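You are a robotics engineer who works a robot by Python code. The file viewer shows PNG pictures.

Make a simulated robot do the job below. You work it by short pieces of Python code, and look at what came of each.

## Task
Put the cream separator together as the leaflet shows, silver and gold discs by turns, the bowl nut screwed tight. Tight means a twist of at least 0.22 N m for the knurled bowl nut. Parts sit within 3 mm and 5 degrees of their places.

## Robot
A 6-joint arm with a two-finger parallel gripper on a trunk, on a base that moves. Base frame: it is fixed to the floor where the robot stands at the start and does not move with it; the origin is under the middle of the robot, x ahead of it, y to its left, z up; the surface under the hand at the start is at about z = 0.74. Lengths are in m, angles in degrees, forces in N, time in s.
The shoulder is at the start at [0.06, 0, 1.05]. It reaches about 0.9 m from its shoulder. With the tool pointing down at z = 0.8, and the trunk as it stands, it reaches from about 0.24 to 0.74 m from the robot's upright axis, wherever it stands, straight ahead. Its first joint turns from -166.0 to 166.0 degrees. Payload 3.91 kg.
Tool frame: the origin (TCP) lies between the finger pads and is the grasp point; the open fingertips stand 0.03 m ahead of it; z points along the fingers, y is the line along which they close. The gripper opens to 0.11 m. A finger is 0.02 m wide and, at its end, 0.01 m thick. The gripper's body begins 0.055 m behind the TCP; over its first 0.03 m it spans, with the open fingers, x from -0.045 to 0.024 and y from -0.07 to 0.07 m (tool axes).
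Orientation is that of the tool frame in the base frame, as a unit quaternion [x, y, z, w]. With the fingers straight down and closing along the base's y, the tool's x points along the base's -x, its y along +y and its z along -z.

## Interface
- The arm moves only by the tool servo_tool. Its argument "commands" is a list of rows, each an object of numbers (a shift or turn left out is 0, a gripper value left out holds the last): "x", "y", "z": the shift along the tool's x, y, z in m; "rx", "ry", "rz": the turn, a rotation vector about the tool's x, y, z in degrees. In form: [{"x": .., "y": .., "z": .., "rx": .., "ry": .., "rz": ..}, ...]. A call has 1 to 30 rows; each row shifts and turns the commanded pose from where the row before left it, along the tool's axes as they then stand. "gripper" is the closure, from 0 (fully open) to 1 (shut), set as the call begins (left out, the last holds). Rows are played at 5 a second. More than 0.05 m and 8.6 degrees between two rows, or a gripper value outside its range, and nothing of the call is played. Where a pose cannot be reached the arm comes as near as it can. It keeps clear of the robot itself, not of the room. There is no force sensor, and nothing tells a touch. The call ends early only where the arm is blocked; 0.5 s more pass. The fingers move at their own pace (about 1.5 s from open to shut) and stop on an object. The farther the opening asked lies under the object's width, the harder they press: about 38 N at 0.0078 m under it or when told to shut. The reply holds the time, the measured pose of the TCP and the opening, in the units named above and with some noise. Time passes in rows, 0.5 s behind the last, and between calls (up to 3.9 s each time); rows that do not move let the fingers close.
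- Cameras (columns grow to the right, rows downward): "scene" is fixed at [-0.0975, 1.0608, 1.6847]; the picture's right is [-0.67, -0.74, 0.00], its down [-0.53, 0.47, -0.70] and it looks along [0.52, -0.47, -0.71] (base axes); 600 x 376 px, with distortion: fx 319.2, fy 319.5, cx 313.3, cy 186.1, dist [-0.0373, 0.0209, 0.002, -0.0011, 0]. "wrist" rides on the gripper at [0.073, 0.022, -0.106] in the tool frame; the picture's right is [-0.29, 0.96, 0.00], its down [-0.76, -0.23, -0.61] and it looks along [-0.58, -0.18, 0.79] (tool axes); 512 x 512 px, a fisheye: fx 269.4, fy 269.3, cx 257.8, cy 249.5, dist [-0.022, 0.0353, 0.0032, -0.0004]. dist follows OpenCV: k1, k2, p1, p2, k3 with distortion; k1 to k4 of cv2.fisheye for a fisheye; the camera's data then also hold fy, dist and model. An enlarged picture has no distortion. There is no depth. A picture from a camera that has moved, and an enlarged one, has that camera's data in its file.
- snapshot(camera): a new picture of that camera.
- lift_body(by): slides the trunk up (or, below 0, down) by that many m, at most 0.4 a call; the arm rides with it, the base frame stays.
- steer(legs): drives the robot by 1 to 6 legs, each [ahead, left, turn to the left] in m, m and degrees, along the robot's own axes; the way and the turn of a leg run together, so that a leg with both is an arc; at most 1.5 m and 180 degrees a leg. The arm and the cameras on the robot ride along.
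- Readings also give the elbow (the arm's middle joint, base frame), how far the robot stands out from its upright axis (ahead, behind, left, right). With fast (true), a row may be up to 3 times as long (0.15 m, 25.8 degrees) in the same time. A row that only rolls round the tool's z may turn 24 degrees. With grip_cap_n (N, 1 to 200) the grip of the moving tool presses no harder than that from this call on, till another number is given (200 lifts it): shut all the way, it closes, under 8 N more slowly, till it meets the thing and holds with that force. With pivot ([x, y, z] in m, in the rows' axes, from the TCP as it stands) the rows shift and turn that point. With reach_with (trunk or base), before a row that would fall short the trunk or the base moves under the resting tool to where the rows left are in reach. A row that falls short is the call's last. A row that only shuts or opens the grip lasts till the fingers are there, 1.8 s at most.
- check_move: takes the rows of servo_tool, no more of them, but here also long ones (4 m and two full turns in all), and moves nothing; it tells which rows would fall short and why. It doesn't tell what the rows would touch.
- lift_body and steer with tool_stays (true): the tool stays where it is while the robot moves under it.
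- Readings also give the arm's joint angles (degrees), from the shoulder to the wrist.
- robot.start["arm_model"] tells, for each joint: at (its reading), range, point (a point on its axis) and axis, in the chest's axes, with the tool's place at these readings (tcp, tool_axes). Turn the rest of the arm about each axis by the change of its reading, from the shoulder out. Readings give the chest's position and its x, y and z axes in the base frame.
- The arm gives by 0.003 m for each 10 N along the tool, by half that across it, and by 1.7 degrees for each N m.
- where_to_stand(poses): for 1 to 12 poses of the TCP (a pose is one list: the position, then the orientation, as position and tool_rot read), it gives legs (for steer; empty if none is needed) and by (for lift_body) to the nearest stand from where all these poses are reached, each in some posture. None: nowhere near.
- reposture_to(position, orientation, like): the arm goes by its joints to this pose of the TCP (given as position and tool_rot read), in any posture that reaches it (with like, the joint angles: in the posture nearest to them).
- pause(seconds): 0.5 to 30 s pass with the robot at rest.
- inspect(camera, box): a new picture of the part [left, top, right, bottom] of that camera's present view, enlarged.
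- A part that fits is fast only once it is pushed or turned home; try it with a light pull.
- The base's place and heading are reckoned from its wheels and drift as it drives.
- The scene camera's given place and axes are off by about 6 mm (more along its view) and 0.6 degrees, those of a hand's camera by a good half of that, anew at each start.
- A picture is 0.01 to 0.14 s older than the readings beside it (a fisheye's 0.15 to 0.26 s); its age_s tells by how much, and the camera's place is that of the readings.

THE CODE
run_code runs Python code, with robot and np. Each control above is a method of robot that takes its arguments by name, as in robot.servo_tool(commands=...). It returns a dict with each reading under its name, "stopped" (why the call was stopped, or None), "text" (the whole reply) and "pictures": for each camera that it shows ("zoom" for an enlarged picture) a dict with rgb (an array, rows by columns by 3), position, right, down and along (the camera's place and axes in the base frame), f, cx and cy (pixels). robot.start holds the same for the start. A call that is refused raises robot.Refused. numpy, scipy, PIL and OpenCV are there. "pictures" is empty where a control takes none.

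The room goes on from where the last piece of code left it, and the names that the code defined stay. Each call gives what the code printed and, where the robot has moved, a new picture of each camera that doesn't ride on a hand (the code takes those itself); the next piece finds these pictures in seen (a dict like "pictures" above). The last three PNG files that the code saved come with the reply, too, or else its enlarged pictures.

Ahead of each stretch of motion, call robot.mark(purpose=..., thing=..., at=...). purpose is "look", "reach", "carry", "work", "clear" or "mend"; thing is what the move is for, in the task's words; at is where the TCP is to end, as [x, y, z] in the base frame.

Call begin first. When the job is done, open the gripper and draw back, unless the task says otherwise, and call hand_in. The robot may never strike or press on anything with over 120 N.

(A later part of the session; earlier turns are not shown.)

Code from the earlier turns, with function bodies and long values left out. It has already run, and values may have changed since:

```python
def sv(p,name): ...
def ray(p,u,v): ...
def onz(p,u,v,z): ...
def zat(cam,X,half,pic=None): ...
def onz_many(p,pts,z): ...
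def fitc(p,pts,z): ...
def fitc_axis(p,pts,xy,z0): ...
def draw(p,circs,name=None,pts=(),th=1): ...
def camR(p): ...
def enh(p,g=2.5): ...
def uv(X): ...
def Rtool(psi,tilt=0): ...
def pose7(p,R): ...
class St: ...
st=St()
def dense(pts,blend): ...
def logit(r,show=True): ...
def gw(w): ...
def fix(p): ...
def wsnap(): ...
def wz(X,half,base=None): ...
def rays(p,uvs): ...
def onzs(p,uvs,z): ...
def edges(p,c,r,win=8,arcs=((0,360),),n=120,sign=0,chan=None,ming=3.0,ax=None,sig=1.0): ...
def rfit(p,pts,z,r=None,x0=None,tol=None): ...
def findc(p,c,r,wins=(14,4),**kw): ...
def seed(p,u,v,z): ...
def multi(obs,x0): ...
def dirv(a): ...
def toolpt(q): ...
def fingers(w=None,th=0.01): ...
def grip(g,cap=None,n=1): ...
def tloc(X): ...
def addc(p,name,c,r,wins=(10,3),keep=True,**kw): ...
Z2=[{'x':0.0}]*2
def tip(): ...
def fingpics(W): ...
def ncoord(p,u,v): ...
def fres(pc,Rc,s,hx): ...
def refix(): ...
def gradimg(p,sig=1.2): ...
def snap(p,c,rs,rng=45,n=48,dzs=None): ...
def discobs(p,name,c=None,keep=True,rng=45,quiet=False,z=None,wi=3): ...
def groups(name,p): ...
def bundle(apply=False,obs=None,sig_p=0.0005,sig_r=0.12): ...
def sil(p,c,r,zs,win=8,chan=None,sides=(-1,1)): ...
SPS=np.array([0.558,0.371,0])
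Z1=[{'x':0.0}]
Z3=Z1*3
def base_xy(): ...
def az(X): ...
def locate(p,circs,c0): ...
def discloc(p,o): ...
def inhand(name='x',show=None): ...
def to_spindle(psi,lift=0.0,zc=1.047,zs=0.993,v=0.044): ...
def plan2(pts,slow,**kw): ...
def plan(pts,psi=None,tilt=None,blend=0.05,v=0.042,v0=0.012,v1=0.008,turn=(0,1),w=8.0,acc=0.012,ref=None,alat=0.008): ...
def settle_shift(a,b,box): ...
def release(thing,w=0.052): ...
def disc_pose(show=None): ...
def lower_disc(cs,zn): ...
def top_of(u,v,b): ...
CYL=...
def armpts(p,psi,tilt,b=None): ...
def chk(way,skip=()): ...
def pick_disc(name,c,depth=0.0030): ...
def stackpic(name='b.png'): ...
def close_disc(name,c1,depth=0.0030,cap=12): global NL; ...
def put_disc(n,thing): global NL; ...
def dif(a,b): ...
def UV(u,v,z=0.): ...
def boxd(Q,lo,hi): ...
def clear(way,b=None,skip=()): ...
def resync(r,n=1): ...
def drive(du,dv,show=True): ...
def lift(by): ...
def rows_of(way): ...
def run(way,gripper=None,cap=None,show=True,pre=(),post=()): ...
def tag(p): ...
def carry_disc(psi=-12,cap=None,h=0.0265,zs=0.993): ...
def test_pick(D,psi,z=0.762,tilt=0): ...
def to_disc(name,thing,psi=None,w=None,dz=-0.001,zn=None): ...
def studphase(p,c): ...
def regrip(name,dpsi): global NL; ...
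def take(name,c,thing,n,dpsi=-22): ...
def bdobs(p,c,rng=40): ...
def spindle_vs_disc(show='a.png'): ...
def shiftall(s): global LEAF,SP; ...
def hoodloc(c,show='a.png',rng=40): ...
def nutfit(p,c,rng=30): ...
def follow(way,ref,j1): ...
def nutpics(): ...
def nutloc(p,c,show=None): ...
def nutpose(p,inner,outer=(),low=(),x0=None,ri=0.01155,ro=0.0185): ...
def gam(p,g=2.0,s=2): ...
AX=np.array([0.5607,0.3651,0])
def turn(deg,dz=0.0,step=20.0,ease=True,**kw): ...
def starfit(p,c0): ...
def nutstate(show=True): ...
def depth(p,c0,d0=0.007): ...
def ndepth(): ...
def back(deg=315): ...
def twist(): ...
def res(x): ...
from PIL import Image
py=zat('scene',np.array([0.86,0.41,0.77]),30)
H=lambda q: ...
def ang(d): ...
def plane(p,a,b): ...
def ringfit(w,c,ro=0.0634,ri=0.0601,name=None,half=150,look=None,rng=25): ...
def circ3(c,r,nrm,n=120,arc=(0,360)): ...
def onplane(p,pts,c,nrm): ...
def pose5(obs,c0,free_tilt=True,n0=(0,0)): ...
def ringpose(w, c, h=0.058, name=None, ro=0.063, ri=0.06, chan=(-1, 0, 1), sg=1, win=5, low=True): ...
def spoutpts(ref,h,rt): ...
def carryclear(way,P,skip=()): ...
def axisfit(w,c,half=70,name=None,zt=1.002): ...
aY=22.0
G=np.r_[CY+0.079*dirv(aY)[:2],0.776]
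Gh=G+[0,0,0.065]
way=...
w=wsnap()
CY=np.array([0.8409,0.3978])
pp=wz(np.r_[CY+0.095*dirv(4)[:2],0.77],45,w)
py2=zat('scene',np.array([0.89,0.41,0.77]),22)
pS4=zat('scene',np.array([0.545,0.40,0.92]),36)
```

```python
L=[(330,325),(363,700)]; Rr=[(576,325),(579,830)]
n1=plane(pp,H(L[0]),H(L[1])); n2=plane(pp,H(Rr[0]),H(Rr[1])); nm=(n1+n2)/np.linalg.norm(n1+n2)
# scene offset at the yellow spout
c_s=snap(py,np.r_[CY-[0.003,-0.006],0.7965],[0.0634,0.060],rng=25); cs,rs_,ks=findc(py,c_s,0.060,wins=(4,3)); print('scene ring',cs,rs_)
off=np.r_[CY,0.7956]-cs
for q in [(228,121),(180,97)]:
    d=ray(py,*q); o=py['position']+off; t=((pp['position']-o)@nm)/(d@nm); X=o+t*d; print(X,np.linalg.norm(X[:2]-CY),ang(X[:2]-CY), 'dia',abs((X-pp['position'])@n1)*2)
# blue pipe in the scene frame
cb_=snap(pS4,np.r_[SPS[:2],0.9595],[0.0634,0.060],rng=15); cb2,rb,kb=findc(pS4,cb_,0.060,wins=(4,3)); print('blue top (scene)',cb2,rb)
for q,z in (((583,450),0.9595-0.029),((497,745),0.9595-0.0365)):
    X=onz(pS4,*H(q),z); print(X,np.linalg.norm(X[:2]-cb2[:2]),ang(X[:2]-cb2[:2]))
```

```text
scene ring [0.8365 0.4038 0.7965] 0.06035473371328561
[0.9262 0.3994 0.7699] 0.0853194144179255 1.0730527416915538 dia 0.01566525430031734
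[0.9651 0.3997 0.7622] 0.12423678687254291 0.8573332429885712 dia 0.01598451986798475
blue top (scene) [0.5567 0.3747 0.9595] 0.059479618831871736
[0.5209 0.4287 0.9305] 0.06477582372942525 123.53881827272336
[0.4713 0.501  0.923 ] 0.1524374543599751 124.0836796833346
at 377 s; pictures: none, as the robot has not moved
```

```python
aY=1.0
G=np.r_[CY+0.0778*dirv(aY)[:2],0.777]
way=plan([np.r_[G[:2],0.826],G],psi=aY,tilt=-8,blend=0.018,v=0.02,turn=(0,0.45))
for q in way: print(q[0],round(q[1]))
chk(way,skip=('yel',))
robot.mark(purpose='reach',thing='yellow spout',at=[float(x) for x in G])
run(way,post=Z2)
w=wsnap()
def ringtop(w,c,name=None,chan=(1,1,-1.5),ro=0.063,win=8,arcs=None):
    a=st.psi; k1=edges(w,c,ro,win=win,arcs=arcs or ((a-100,a-35),(a+35,a+100)),n=120,chan=chan,sign=-1,ming=3,sig=0.7); xx=locate(w,[(k1,ro,0)],c)
    Rm=Rtool(st.psi,0); print('ring top',xx,'rel (level tool axes)',Rm.T@(xx-st.p),len(k1))
    if name: Image.fromarray(draw(w,[(xx,ro)],pts=k1[::3])).resize((1024,1024),Image.LANCZOS).save(name)
    return xx
xx=ringtop(w,np.r_[CY,0.7956],'a.png')
sv(zat('scene',np.array([0.89,0.41,0.77]),22),'c.png')
```

```text
[0.916  0.4146 0.8351] 15
[0.9173 0.4069 0.829 ] 8
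[0.9184 0.4008 0.8188] 1
[0.9187 0.3992 0.8033] 1
[0.9187 0.3992 0.7872] 1
[0.9187 0.3992 0.777 ] 1
6 rows; every row is in reach {'table': (0.017, 'tip')}
t 378.5 cmd [0.9187 0.3992 0.777 ] 1.0 -8.0 | dp mm [ 0.8 -0.5  1.8] dr [0.02 0.2  0.26] w 0.0502 j [6.7, 80.6, 0.0, 31.2, -0.9, 60.3, 7.4] chest z 1.0472 
ring top [0.842  0.3974 0.7945] rel (level tool axes) [ 0.0767 -0.0004 -0.0175] 42
at 379 s; pictures: scene, a.png, c.png
```

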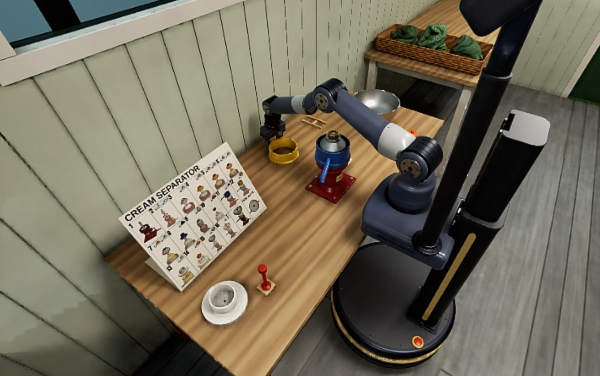

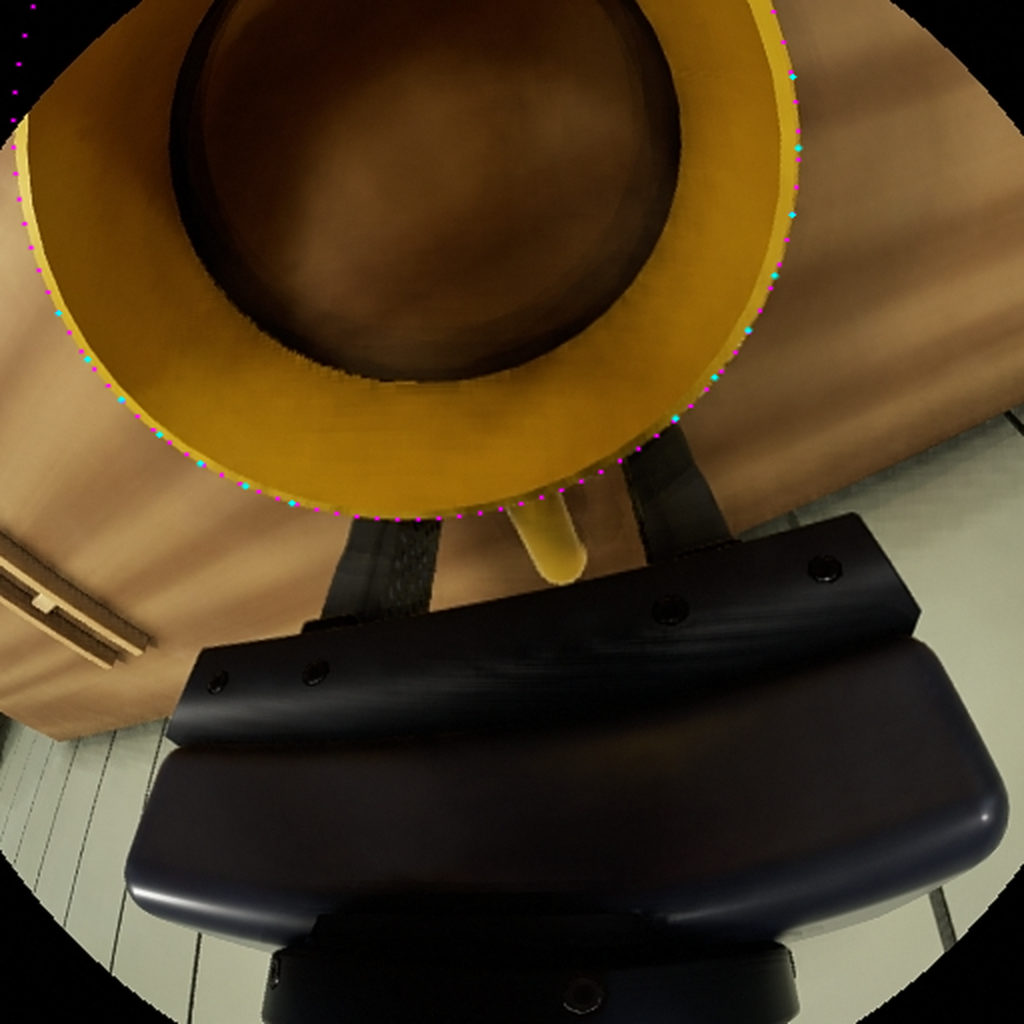

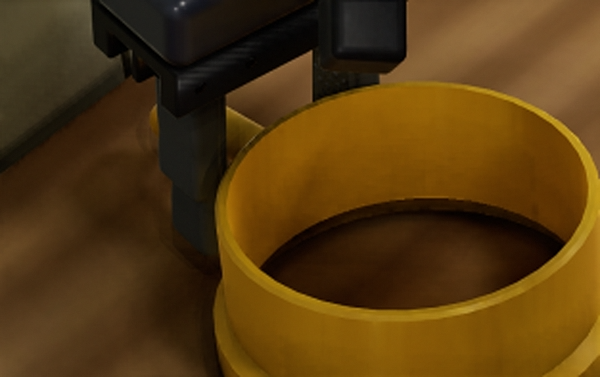

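```python
grip(1.0,n=1); assert 0.012<st.w<0.018
w=wsnap(); x0=ringtop(w,xx); LY0=tloc(x0); WY_ref=w
robot.mark(purpose='carry',thing='yellow spout',at=[float(AX[0]+0.077*dirv(-136)[0]),float(AX[1]+0.077*dirv(-136)[1]),0.987])
way=plan([st.p+[0,0,0.045]],v=0.02,v0=0.005,v1=0.012)
run(way,post=Z1)
w=wsnap(); x1=ringtop(w,toolpt(LY0)[0],'a.png')
x1,n1=ringpose(w,x1,h=0.0475,name='b.png',chan=(1,1,-1.5),win=5)
sv(zat('scene',np.array([0.87,0.405,0.81]),26),'c.png')
```

```text
t 379.5 cmd [0.9187 0.3992 0.777 ] 1.0 -8.0 | dp mm [ 0.5 -0.9  2.8] dr [ 0.3  -0.02 -0.29] w 0.0152 j [6.7, 80.3, 0.0, 32.0, -0.7, 59.8, 7.8] chest z 1.0472 
ring top [0.8422 0.3975 0.7948] rel (level tool axes) [ 0.0765 -0.0003 -0.0178] 42
t 380.8 cmd [0.9187 0.3992 0.822 ] 1.0 -8.0 | dp mm [ 1.3 -0.2  2.8] dr [ 0.06  0.09 -0.19] w 0.0152 j [6.6, 75.8, 0.0, 33.0, -1.1, 63.3, 8.0] chest z 1.0472 
ring top [0.8423 0.3976 0.8398] rel (level tool axes) [ 0.0764 -0.0003 -0.0178] 42
top centre [0.8431 0.3986 0.8393] tool [ 0.0725  0.0008 -0.0276] tilt world [0.51 1.27] tilt tool [-8.5   1.26] err mm 0.102 41 54
at 381 s; pictures: scene, a.png, b.png, c.png
```

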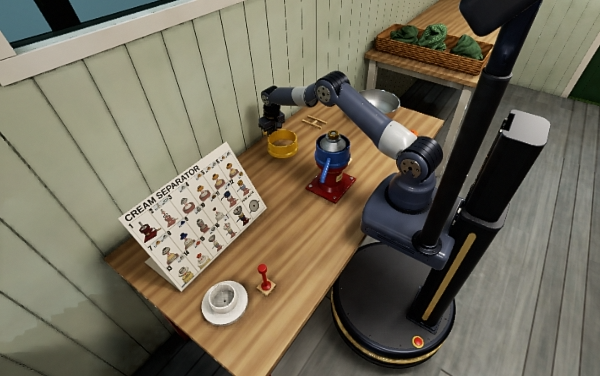

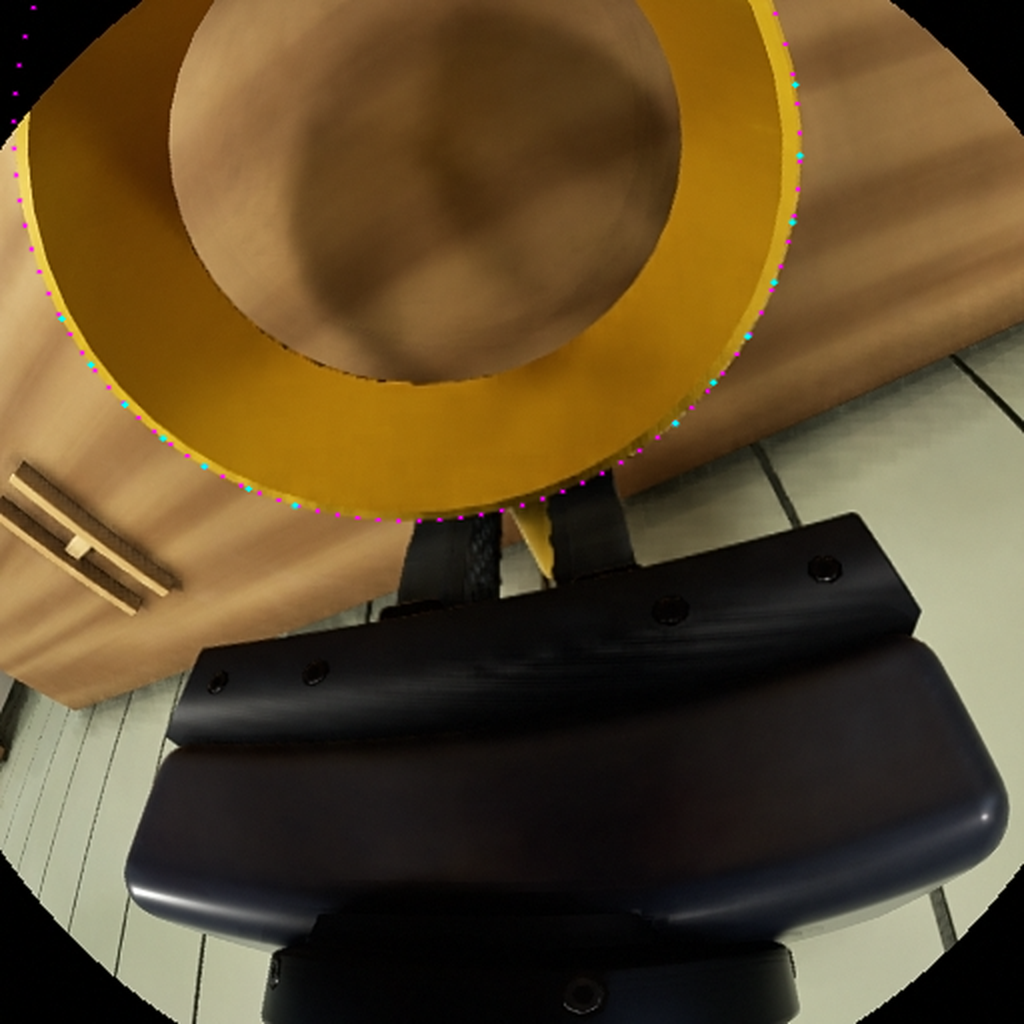

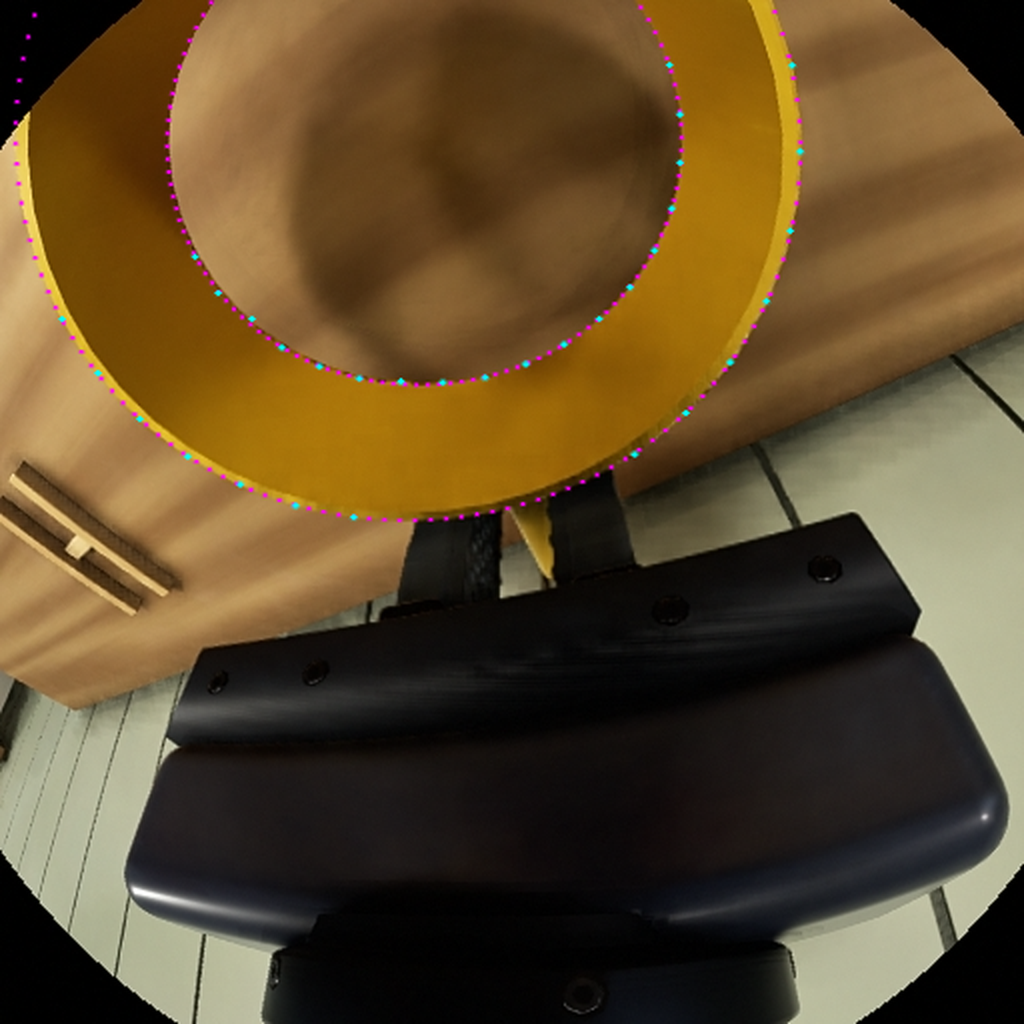

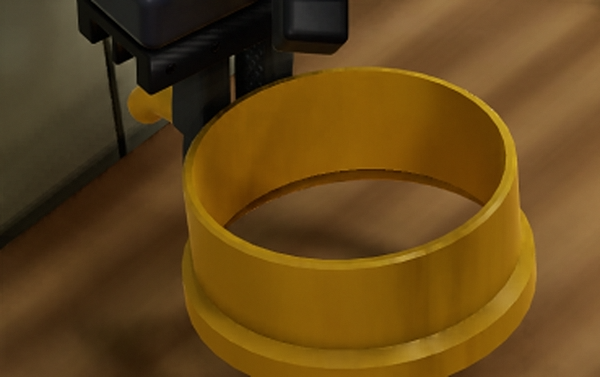

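```python
CYL.pop('yel',None)
REFY=tloc(toolpt(LY0)[0]-[0,0,0.0565]); print(REFY)
c0=toolpt(REFY)[0]; AX2=np.array([0.5612,0.3647])
way=plan([np.r_[c0[:2]+[-0.01,0],0.87],np.array([0.72,0.385,1.05]),np.r_[AX2,1.055],np.r_[AX2,0.972]],psi=-136.0,ref=REFY,blend=0.06,v=0.038,turn=(0.04,0.85),w=7.5)
for q in way: print(q[0],round(q[1]),q[0]+Rtool(q[1],q[2])@REFY)
chk(way,skip=('spindle','stack','bluetop'))
Rl=Rtool(0,-8).T@Rtool(0,0); PY_=(spoutpts(np.array([0.0764,0,0.0387]),0.0565,0.13))@Rl.T
print(carryclear(way[:-5],PY_))
```

```text
[ 0.0811 -0.0003  0.0277]
[0.9169 0.3992 0.8374] 1 [0.8404 0.3975 0.7987]
[0.9139 0.3937 0.8608] -3 [0.8375 0.3975 0.8221]
[0.907  0.3837 0.8882] -10 [0.8317 0.3971 0.8495]
[0.8971 0.3735 0.9117] -18 [0.8241 0.3965 0.873 ]
[0.8849 0.3635 0.9323] -25 [0.8154 0.3956 0.8936]
[0.8705 0.3539 0.9509] -32 [0.8057 0.3946 0.9122]
[0.8544 0.3448 0.9679] -40 [0.7953 0.3934 0.9292]
[0.8375 0.3365 0.9842] -47 [0.7851 0.3923 0.9455]
[0.82   0.3291 1.0002] -54 [0.7752 0.3912 0.9614]
[0.8019 0.3228 1.0159] -62 [0.7654 0.3901 0.9771]
[0.7832 0.3176 1.0315] -69 [0.7557 0.389  0.9927]
[0.7638 0.3135 1.0469] -76 [0.7456 0.3878 1.0081]
[0.742  0.3104 1.0609] -84 [0.7334 0.3864 1.0222]
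[0.7176 0.3082 1.0729] -91 [0.7188 0.3847 1.0341]
[0.6907 0.3069 1.0821] -99 [0.7018 0.3826 1.0433]
[0.6619 0.3065 1.088 ] -106 [0.6825 0.3802 1.0493]
[0.6314 0.3071 1.0906] -113 [0.6613 0.3775 1.0518]
[0.5996 0.3085 1.0913] -121 [0.6382 0.3745 1.0526]
[0.5657 0.3107 1.0918] -128 [0.6125 0.3713 1.0531]
[0.5378 0.3127 1.0873] -133 [0.5902 0.3684 1.0486]
[0.5203 0.3131 1.0773] -136 [0.5751 0.3665 1.0385]
[0.5107 0.3119 1.0615] -136 [0.5655 0.3652 1.0228]
[0.5065 0.3114 1.0395] -136 [0.5613 0.3647 1.0008]
[0.5064 0.3113 1.0217] -136 [0.5612 0.3647 0.9829]
[0.5064 0.3113 1.0107] -136 [0.5612 0.3647 0.972 ]
25 rows; every row is in reach {}
{'spindle': (0.051, 17), 'stack': (0.058, 14), 'bluetop': (0.065, 10), 'wall': (0.044, 0), 'axis': (0.308, 19)}
at 381 s; pictures: scene
```

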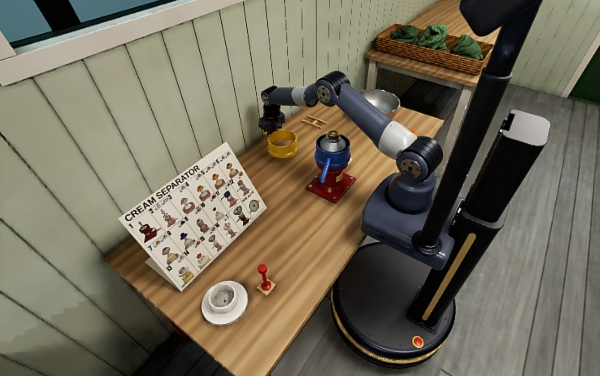

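```python
run(way,post=Z3)
w=wsnap(); x1=ringtop(w,toolpt(LY0)[0])
x2,n2=ringpose(w,x1,h=0.0475,name='a.png',chan=(1,1,-1.5),win=4); print('foot',x2-0.0475*n2,'bottom',x2-0.0565*n2)
o,pn=axisfit(w,AX2,half=100,name='b.png',zt=0.999)
print('tip r=.009',locate(pn,[(o['tip'][2],0.009,0)],o['tip'][0]))
pS=zat('scene',np.array([0.555,0.375,0.965]),28); sv(pS,'c.png')
s1,e=sil(pS,SPS,0.069,[0.976,0.979,0.982],win=14); print((s1*[1,1e3,1e3]).round(3))
s2,e=sil(pS,SPS,0.0636,[0.925,0.93,0.935,0.94],win=10); print((s2*[1,1e3,1e3]).round(3),e)
```

```text
t 387.2 cmd [0.5064 0.3113 1.0107] -136.0 -8.0 | dp mm [ 0.7 -0.2  1.4] dr [0.17 0.23 0.01] w 0.0152 j [9.4, 6.7, 0.0, 113.9, -5.2, 66.1, 143.9] chest z 1.0473 
ring top [0.5611 0.3646 1.0284] rel (level tool axes) [ 0.0764 -0.0003 -0.0176] 42
top centre [0.5621 0.3646 1.0281] tool [ 0.0739  0.0003 -0.028 ] tilt world [1.08 0.13] tilt tool [-7.11  0.66] err mm 0.189 42 29
foot [0.5612 0.3645 0.9806] bottom [0.561  0.3645 0.9716]
tip [0.562  0.3638 0.999 ] 0.009 120
neck [0.5634 0.3631 0.989 ] 0.0263 114
hood [0.5634 0.3636 0.954 ] 0.0477 115
tip r=.009 [0.5619 0.3638 0.9985]
[[ 0.976 -1.421 68.95 ]
 [ 0.979 -1.289 68.813]
 [ 0.982 -0.76  69.141]]
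[[ 0.925 -1.344 63.819]
 [ 0.93  -1.388 63.75 ]
 [ 0.935 -1.369 63.794]
 [ 0.94   0.577 61.869]] [-0.7249 -0.6889  0.    ]
at 387 s; pictures: scene, a.png, b.png, c.png
```

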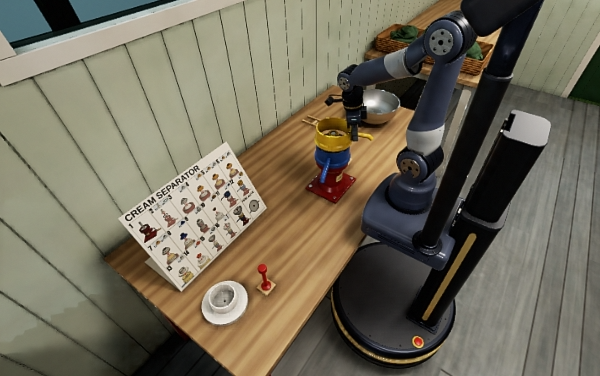

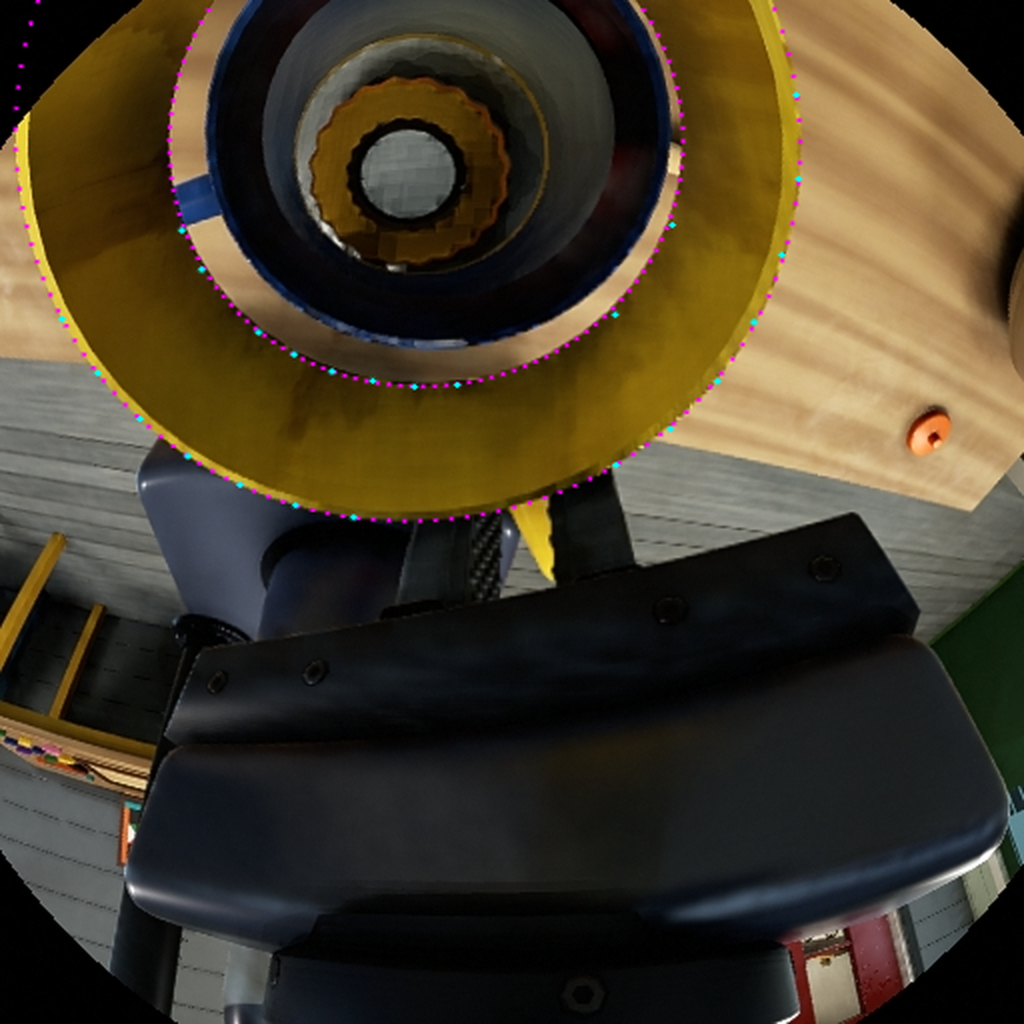

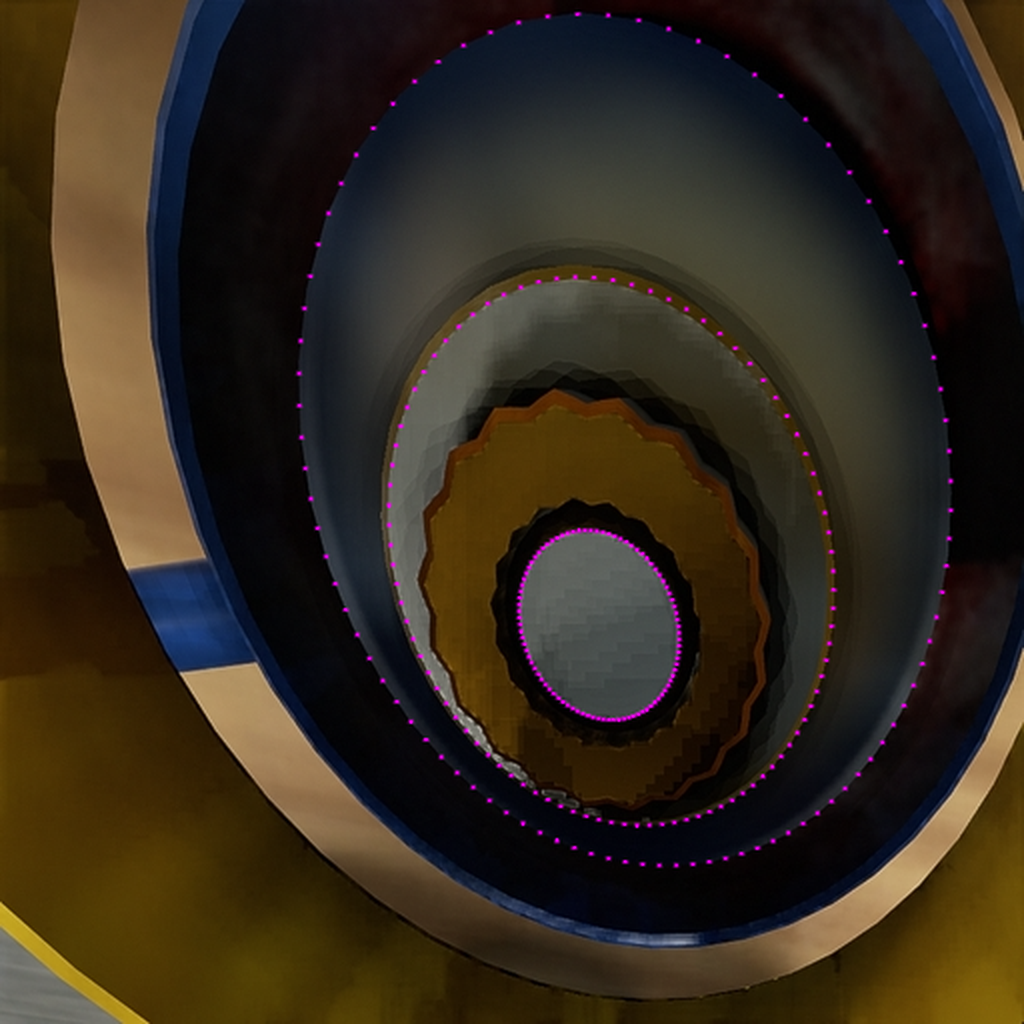

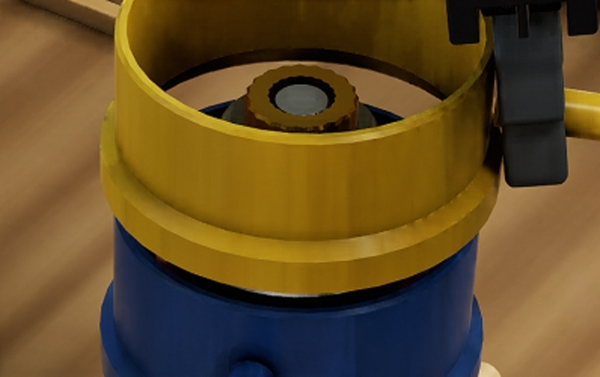

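```python
a=st.psi
kb=edges(w,np.r_[0.562,0.364,0.958],0.0636,win=6,arcs=((a-150,a-112),(a-88,a+130)),n=160,chan=(1,0.3,-1),sign=1,ming=3,sig=0.7)
xb=locate(w,[(kb,0.0636,0)],np.r_[0.562,0.364,0.958]); print('blue top',xb,len(kb))
ky=edges(w,x2-0.0475*n2,0.060,win=5,arcs=((a-140,a-112),(a-88,a+115)),n=160,chan=(0,0,1),sign=-1,ming=3,sig=0.7)
xy=locate(w,[(ky,0.060,0)],x2-0.0475*n2); print('yellow foot',xy,len(ky))
print(pose5([(w,kb,0.0636,0)],xb),pose5([(w,ky,0.060,0)],xy))
Image.fromarray(draw(w,[(xb,0.0636),(xy,0.060)],pts=np.vstack([kb,ky])[::2])).resize((1024,1024),Image.LANCZOS).save('a.png')
```

```text
blue top [0.5622 0.3642 0.9558] 102
yellow foot [0.5611 0.3648 0.98  ] 98
(array([0.563 , 0.3646, 0.9557]), array([1.4514, 0.8123]), 0.07681936612853602) (array([0.5601, 0.365 , 0.9805]), array([-2.17  ,  0.3708]), 0.08709446345873256)
at 387 s; pictures: a.png
```

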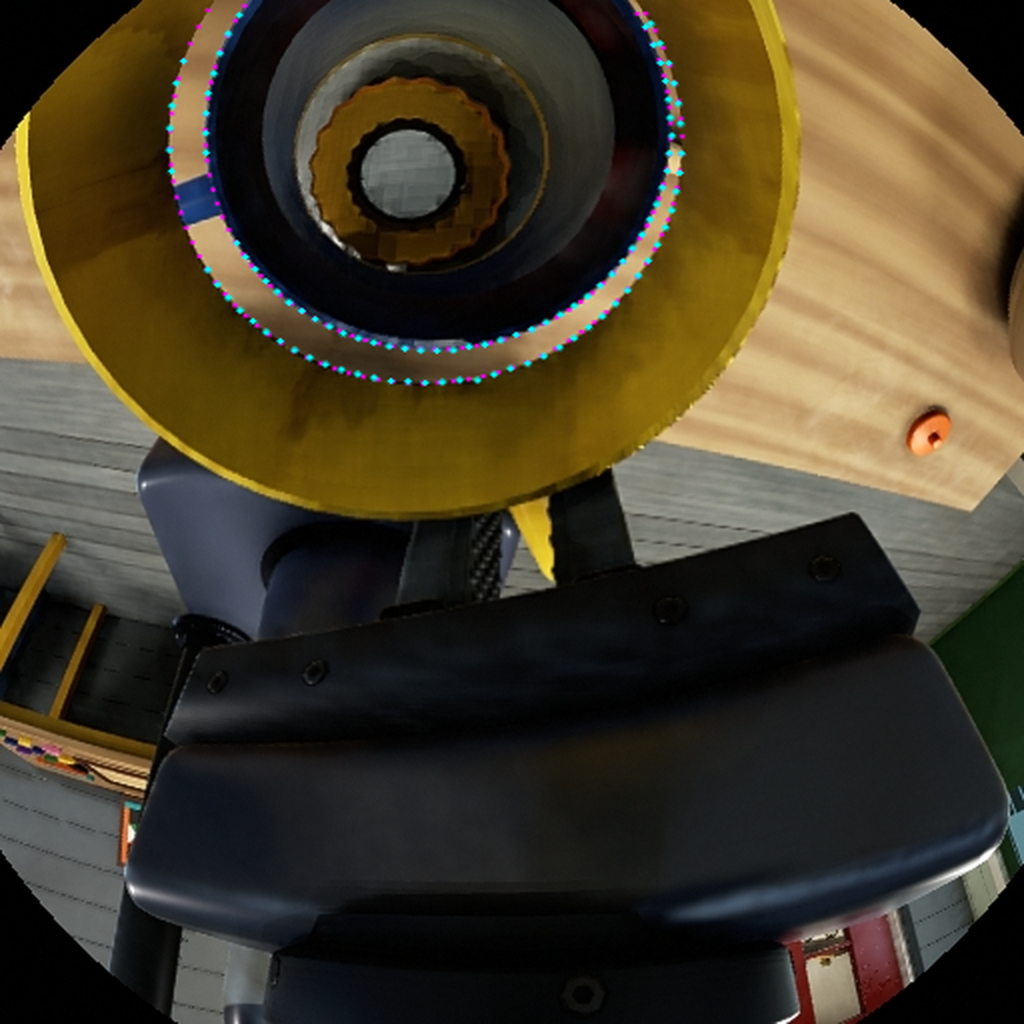

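```python
d=np.array([0.0008,-0.0007,0])
way=plan([st.p+d+[0,0,-0.007],st.p+d+[0,0,-0.024]],v=0.006,v0=0.006,v1=0.003,blend=0.003)
run(way,post=Z1)
w=wsnap(); x1=ringtop(w,toolpt(LY0)[0],'a.png')
pS=zat('scene',np.array([0.555,0.375,0.965]),28); sv(pS,'c.png')
```

```text
t 388.5 cmd [0.5072 0.3106 0.9867] -136.0 -8.0 | dp mm [ 0.4 -1.4  2.6] dr [ 0.19 -0.13 -0.08] w 0.0152 j [9.7, 9.3, 0.0, 116.0, -5.5, 61.0, 144.2] chest z 1.0474 
ring top [0.5618 0.3639 1.0044] rel (level tool axes) [ 0.0763 -0.0003 -0.0177] 42
at 388 s; pictures: scene, a.png, c.png
```

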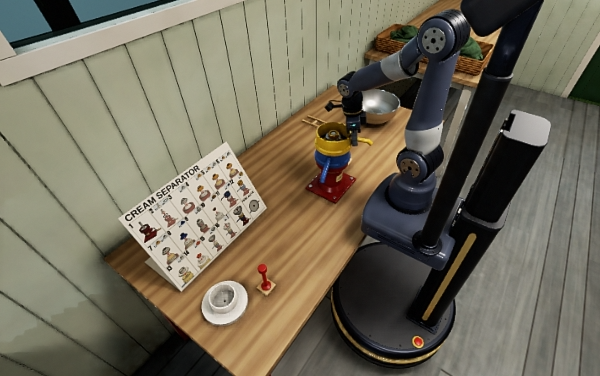

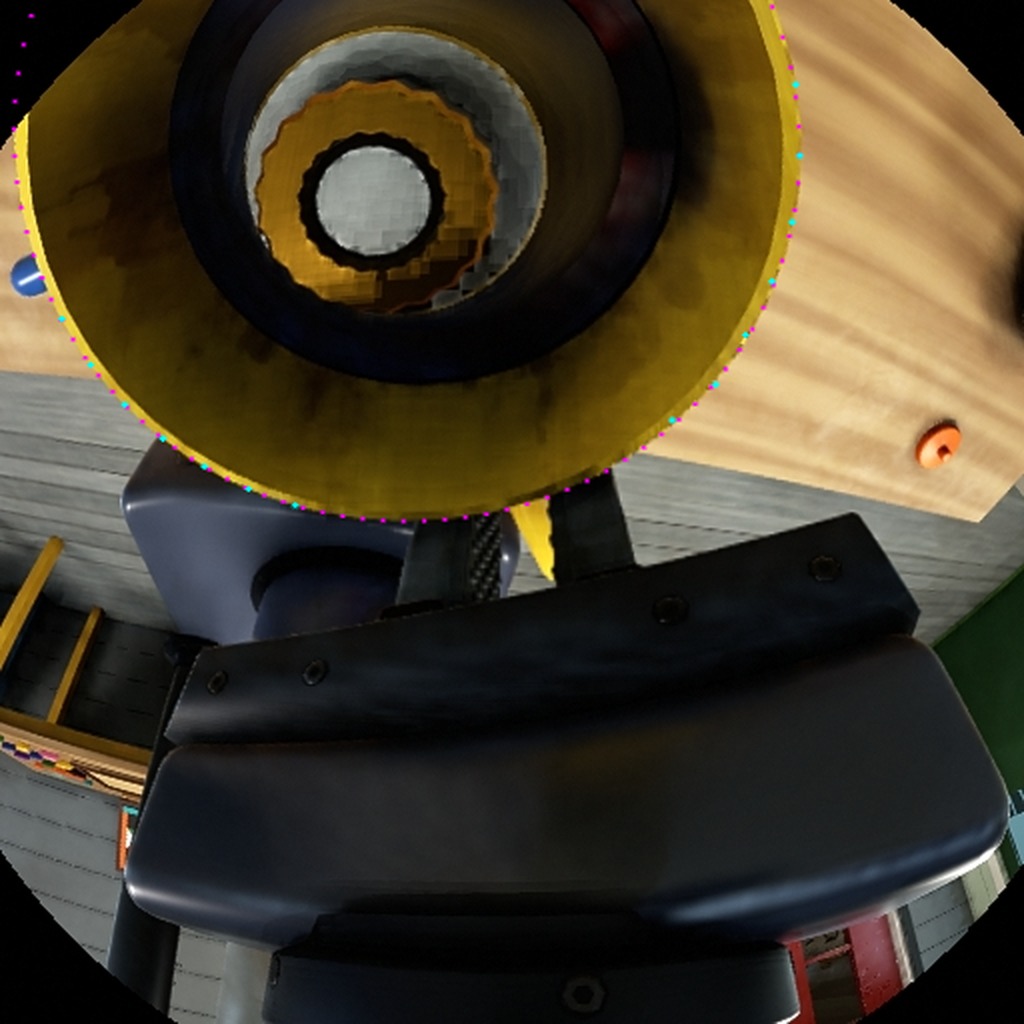

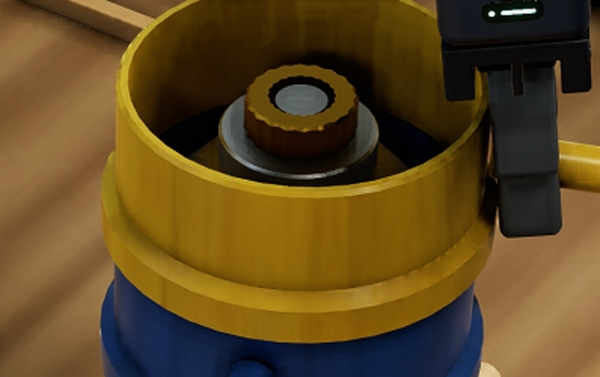

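```python
robot.mark(purpose='clear',thing='yellow spout',at=[float(st.p[0]),float(st.p[1]),1.08])
grip(gw(0.05),n=1)
w=wsnap(); x1=ringtop(w,toolpt(LY0)[0],'a.png')
pc_=zat('scene',np.array([0.400,0.974,0.76]),44); Image.fromarray(pc_['rgb']).resize((1200,754),Image.LANCZOS).save('b.png'); PC0=pc_
pl_=zat('scene',np.array([0.359,0.847,0.80]),34); Image.fromarray(pl_['rgb']).resize((1200,754),Image.LANCZOS).save('c.png'); PL0=pl_
```

```text
t 389.2 cmd [0.5072 0.3106 0.9867] -136.0 -8.0 | dp mm [ 0.4 -1.   2.4] dr [ 0.19 -0.13  0.03] w 0.0503 j [9.6, 9.3, 0.0, 116.0, -5.5, 61.0, 144.3] chest z 1.0473 
ring top [0.5619 0.3634 1.0041] rel (level tool axes) [ 0.076   0.0001 -0.0174] 42
at 389 s; pictures: scene, a.png, b.png, c.png
```

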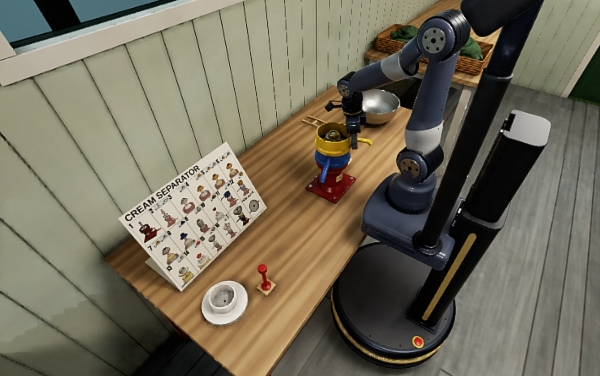

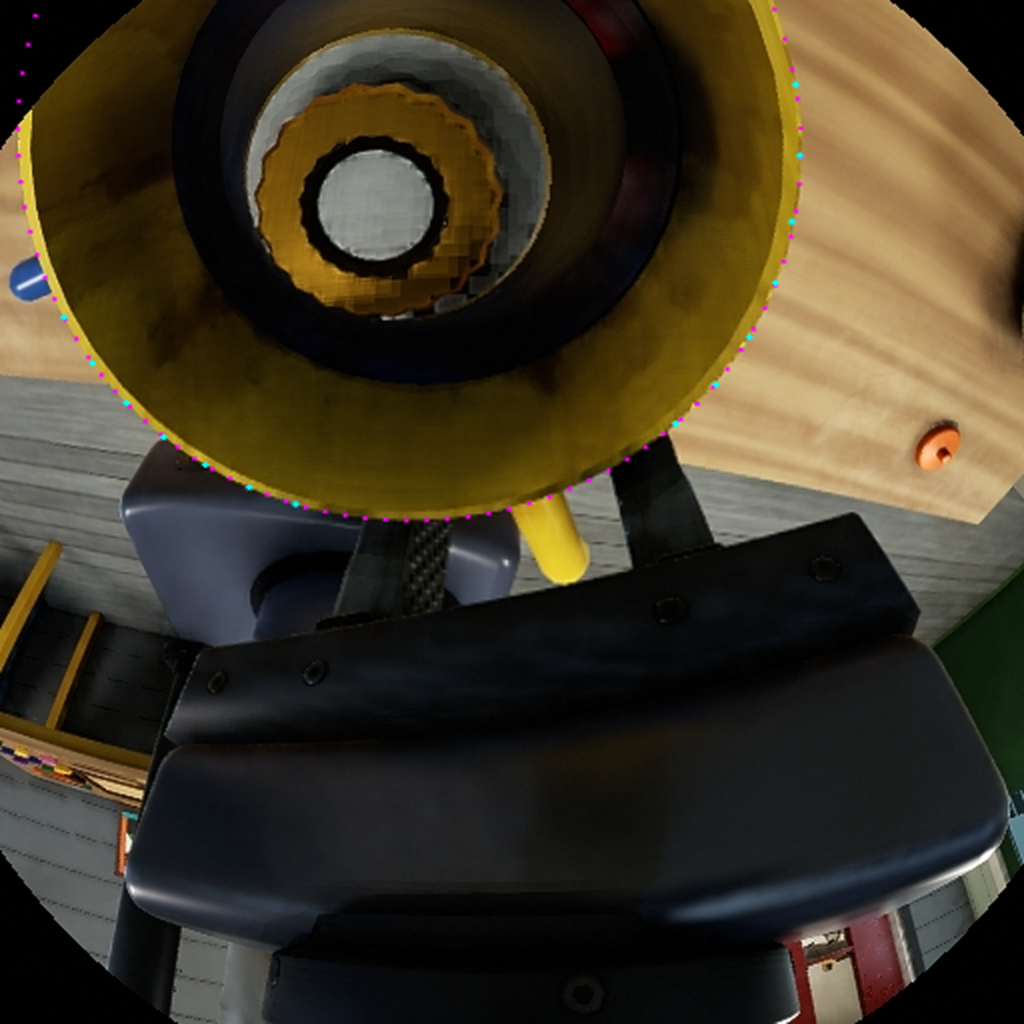

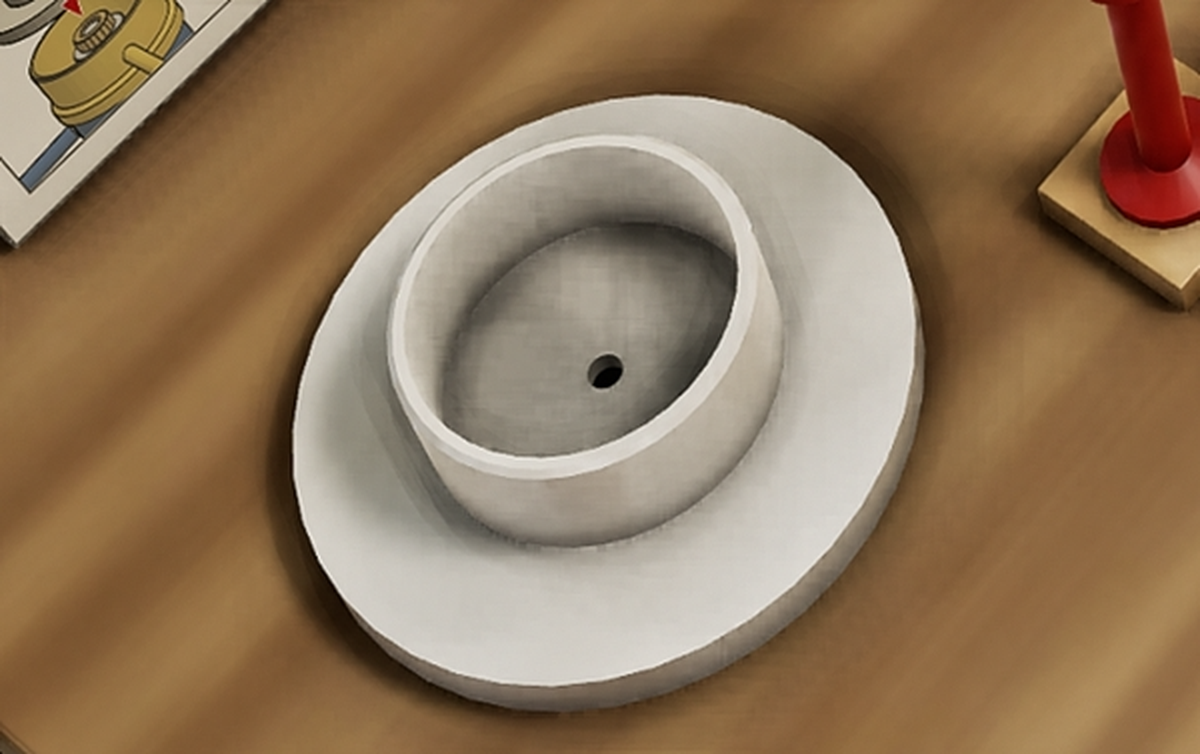

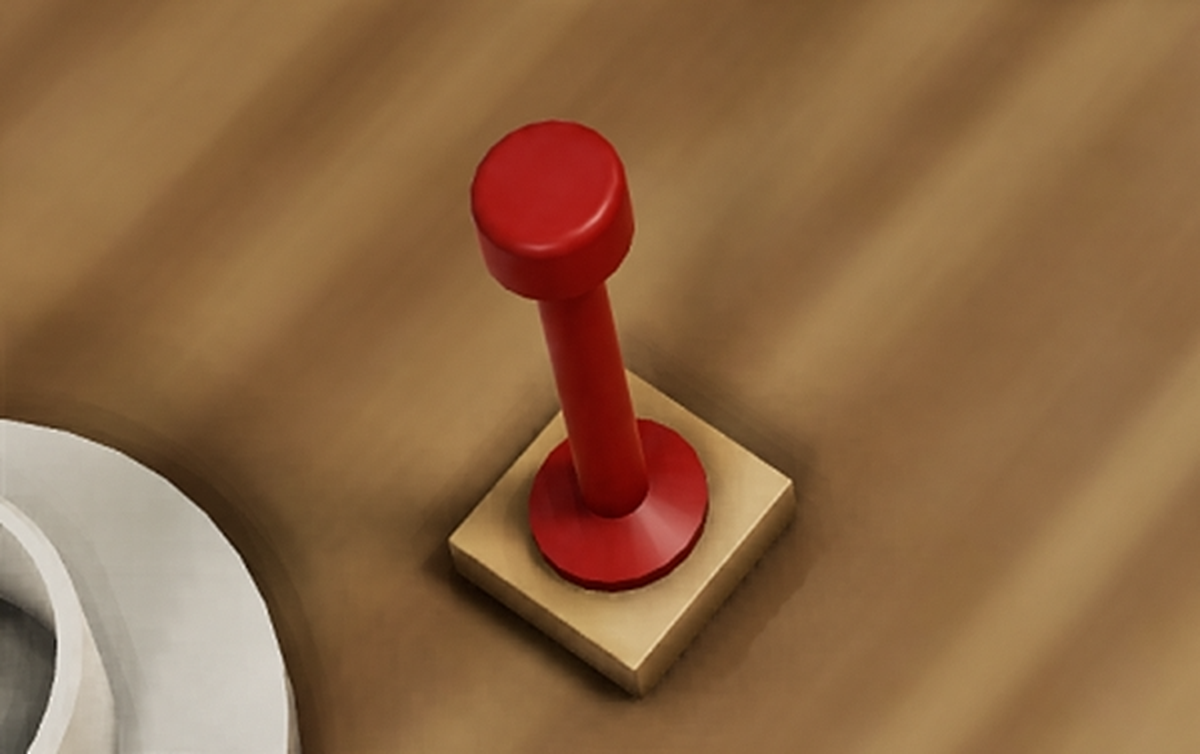

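```python
p=PC0
bot=np.array([H(q) for q in [(400,662),(480,702),(560,713),(650,697),(750,654),(850,567),(912,440)]]); f,e=fitc(p,bot,0.7395); print('foot',f,e)
top=np.array([H(q) for q in [(293,440),(330,310),(450,165),(650,96),(850,168),(918,330),(830,548),(700,645),(545,686),(400,645)]]); print('disc top',fitc_axis(p,top,f[:2],0.75))
cupo=np.array([H(q) for q in [(389,340),(440,215),(610,134),(735,195),(759,280),(690,418),(540,479),(430,440)]]); print('cup outer',fitc_axis(p,cupo,f[:2],0.78))
cupi=np.array([H(q) for q in [(404,335),(450,220),(605,146),(720,205),(739,275),(680,398),(540,456),(445,428)]]); print('cup inner',fitc_axis(p,cupi,f[:2],0.78))
flo=np.array([H(q) for q in [(442,390),(480,300),(570,236),(650,222),(715,240)]]); print('cup floor',fitc_axis(p,flo,f[:2],0.75))
CC=f[:2]+[0.004,-0.007]; print(CC,az(np.r_[CC,0]),np.linalg.norm(CC-base_xy()[:2]))
print(uv(np.r_[CC,0]), uv(np.array([0.362,0.841,0])))
```

```text
foot [0.4021 0.9729 0.0681] 0.00046862372173969713
disc top (array([0.7548, 0.0684]), np.float64(0.0008030763440647765))
cup outer (array([0.7906, 0.0396]), np.float64(0.00030083346863109955))
cup inner (array([0.7928, 0.0357]), np.float64(0.00044080830485220684))
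cup floor (array([0.7543, 0.037 ]), np.float64(0.00048416688815276776))
[0.4061 0.9659] 76.19802197979368 0.7137597627057997
[0.6248 0.8412] [0.5522 0.7304]
at 389 s; pictures: none, as the robot has not moved
```

```python
CYL['yeltop']=[0.5617,0.364,0.07,1.006]
CYL['cover']=[CC[0],CC[1],0.07,0.756]; CYL['cup']=[CC[0],CC[1],0.04,0.792]
G=np.r_[CC,0.794]; Gh=G+[0,0,0.07]
way=plan([np.r_[st.p[:2],1.085],np.array([0.47,0.58,1.075]),np.r_[G[:2],0.96],Gh],psi=0,tilt=-12,blend=0.07,turn=(0.1,0.9),v=0.045)
for q in way: print(q[0],round(q[1]))
print(robot.check_move(commands=rows_of(way+[(G+[0,0,0.03],0,-12),(G,0,-12)])[:30])['text']); print(len(way),clear(way[4:]),clear([(G,0,-12)]))
```

```text
[0.5072 0.3106 1.0024] -136
[0.5071 0.3112 1.0265] -136
[0.5063 0.317  1.0507] -136
[0.5047 0.3284 1.0672] -136
[0.5024 0.3454 1.0777] -133
[0.499  0.3697 1.0824] -129
[0.4945 0.4026 1.0816] -124
[0.489  0.4427 1.0801] -116
[0.4836 0.4812 1.0787] -108
[0.4787 0.5171 1.0773] -100
[0.4738 0.5512 1.0746] -92
[0.4689 0.584  1.0699] -84
[0.464  0.6158 1.0634] -76
[0.459  0.6468 1.0551] -68
[0.4539 0.6775 1.0459] -60
[0.4487 0.7085 1.0367] -52
[0.4435 0.7402 1.0273] -44
[0.4381 0.7728 1.0175] -36
[0.4324 0.807  1.0074] -28
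[0.4264 0.8436 0.9965] -20
[0.4201 0.8818 0.9851] -13
[0.4148 0.9138 0.9746] -7
[0.4109 0.9372 0.9604] -3
[0.4083 0.9531 0.9418] 0
[0.4067 0.9628 0.9181] 0
[0.4061 0.9659 0.8931] 0
[0.4061 0.9659 0.875 ] 0
[0.4061 0.9659 0.864 ] 0
every row is in reach
28 {} {'plug': (0.038, 'body'), 'table': (0.034, 'tip')}
at 389 s; pictures: scene
```

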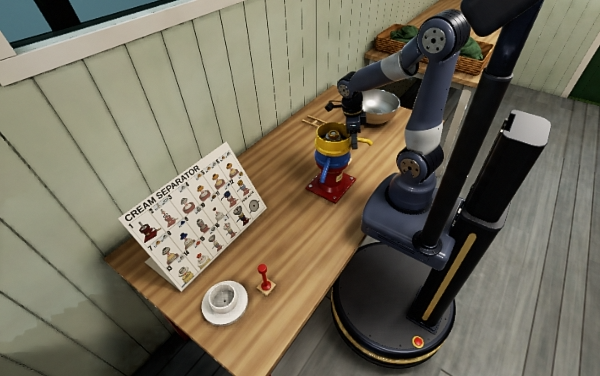

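```python
robot.mark(purpose='reach',thing='white cover',at=[float(x) for x in G])
run(way,gripper=0.0,post=Z2)
w=wsnap(); WC0=w; Image.fromarray(w['rgb']).resize((1024,1024),Image.LANCZOS).save('a.png')
pz=wz(np.r_[CC,0.775],110,w); PC1=pz
c=snap(pz,np.r_[CC,0.791],[0.0397,0.036,0.0688],rng=35,dzs=[0,0,-0.037]); print(c)
Image.fromarray(draw(pz,[(c,0.0397),(c,0.036),(c-[0,0,0.037],0.0688)])).resize((1024,1024),Image.LANCZOS).save('b.png')
sv(zat('scene',np.array([0.545,0.37,0.95]),42),'c.png')
```

```text
t 396.1 cmd [0.4061 0.9659 0.864 ] 0.0 -12.0 | dp mm [ 2.6 -0.5  4.1] dr [ 0.37  0.07 -0.19] w 0.1097 j [-64.5, 76.3, 0.0, 24.3, -12.0, 77.1, 82.2] chest z 1.048 
[0.4001 0.9651 0.791 ]
at 396 s; pictures: scene, a.png, b.png, c.png
```

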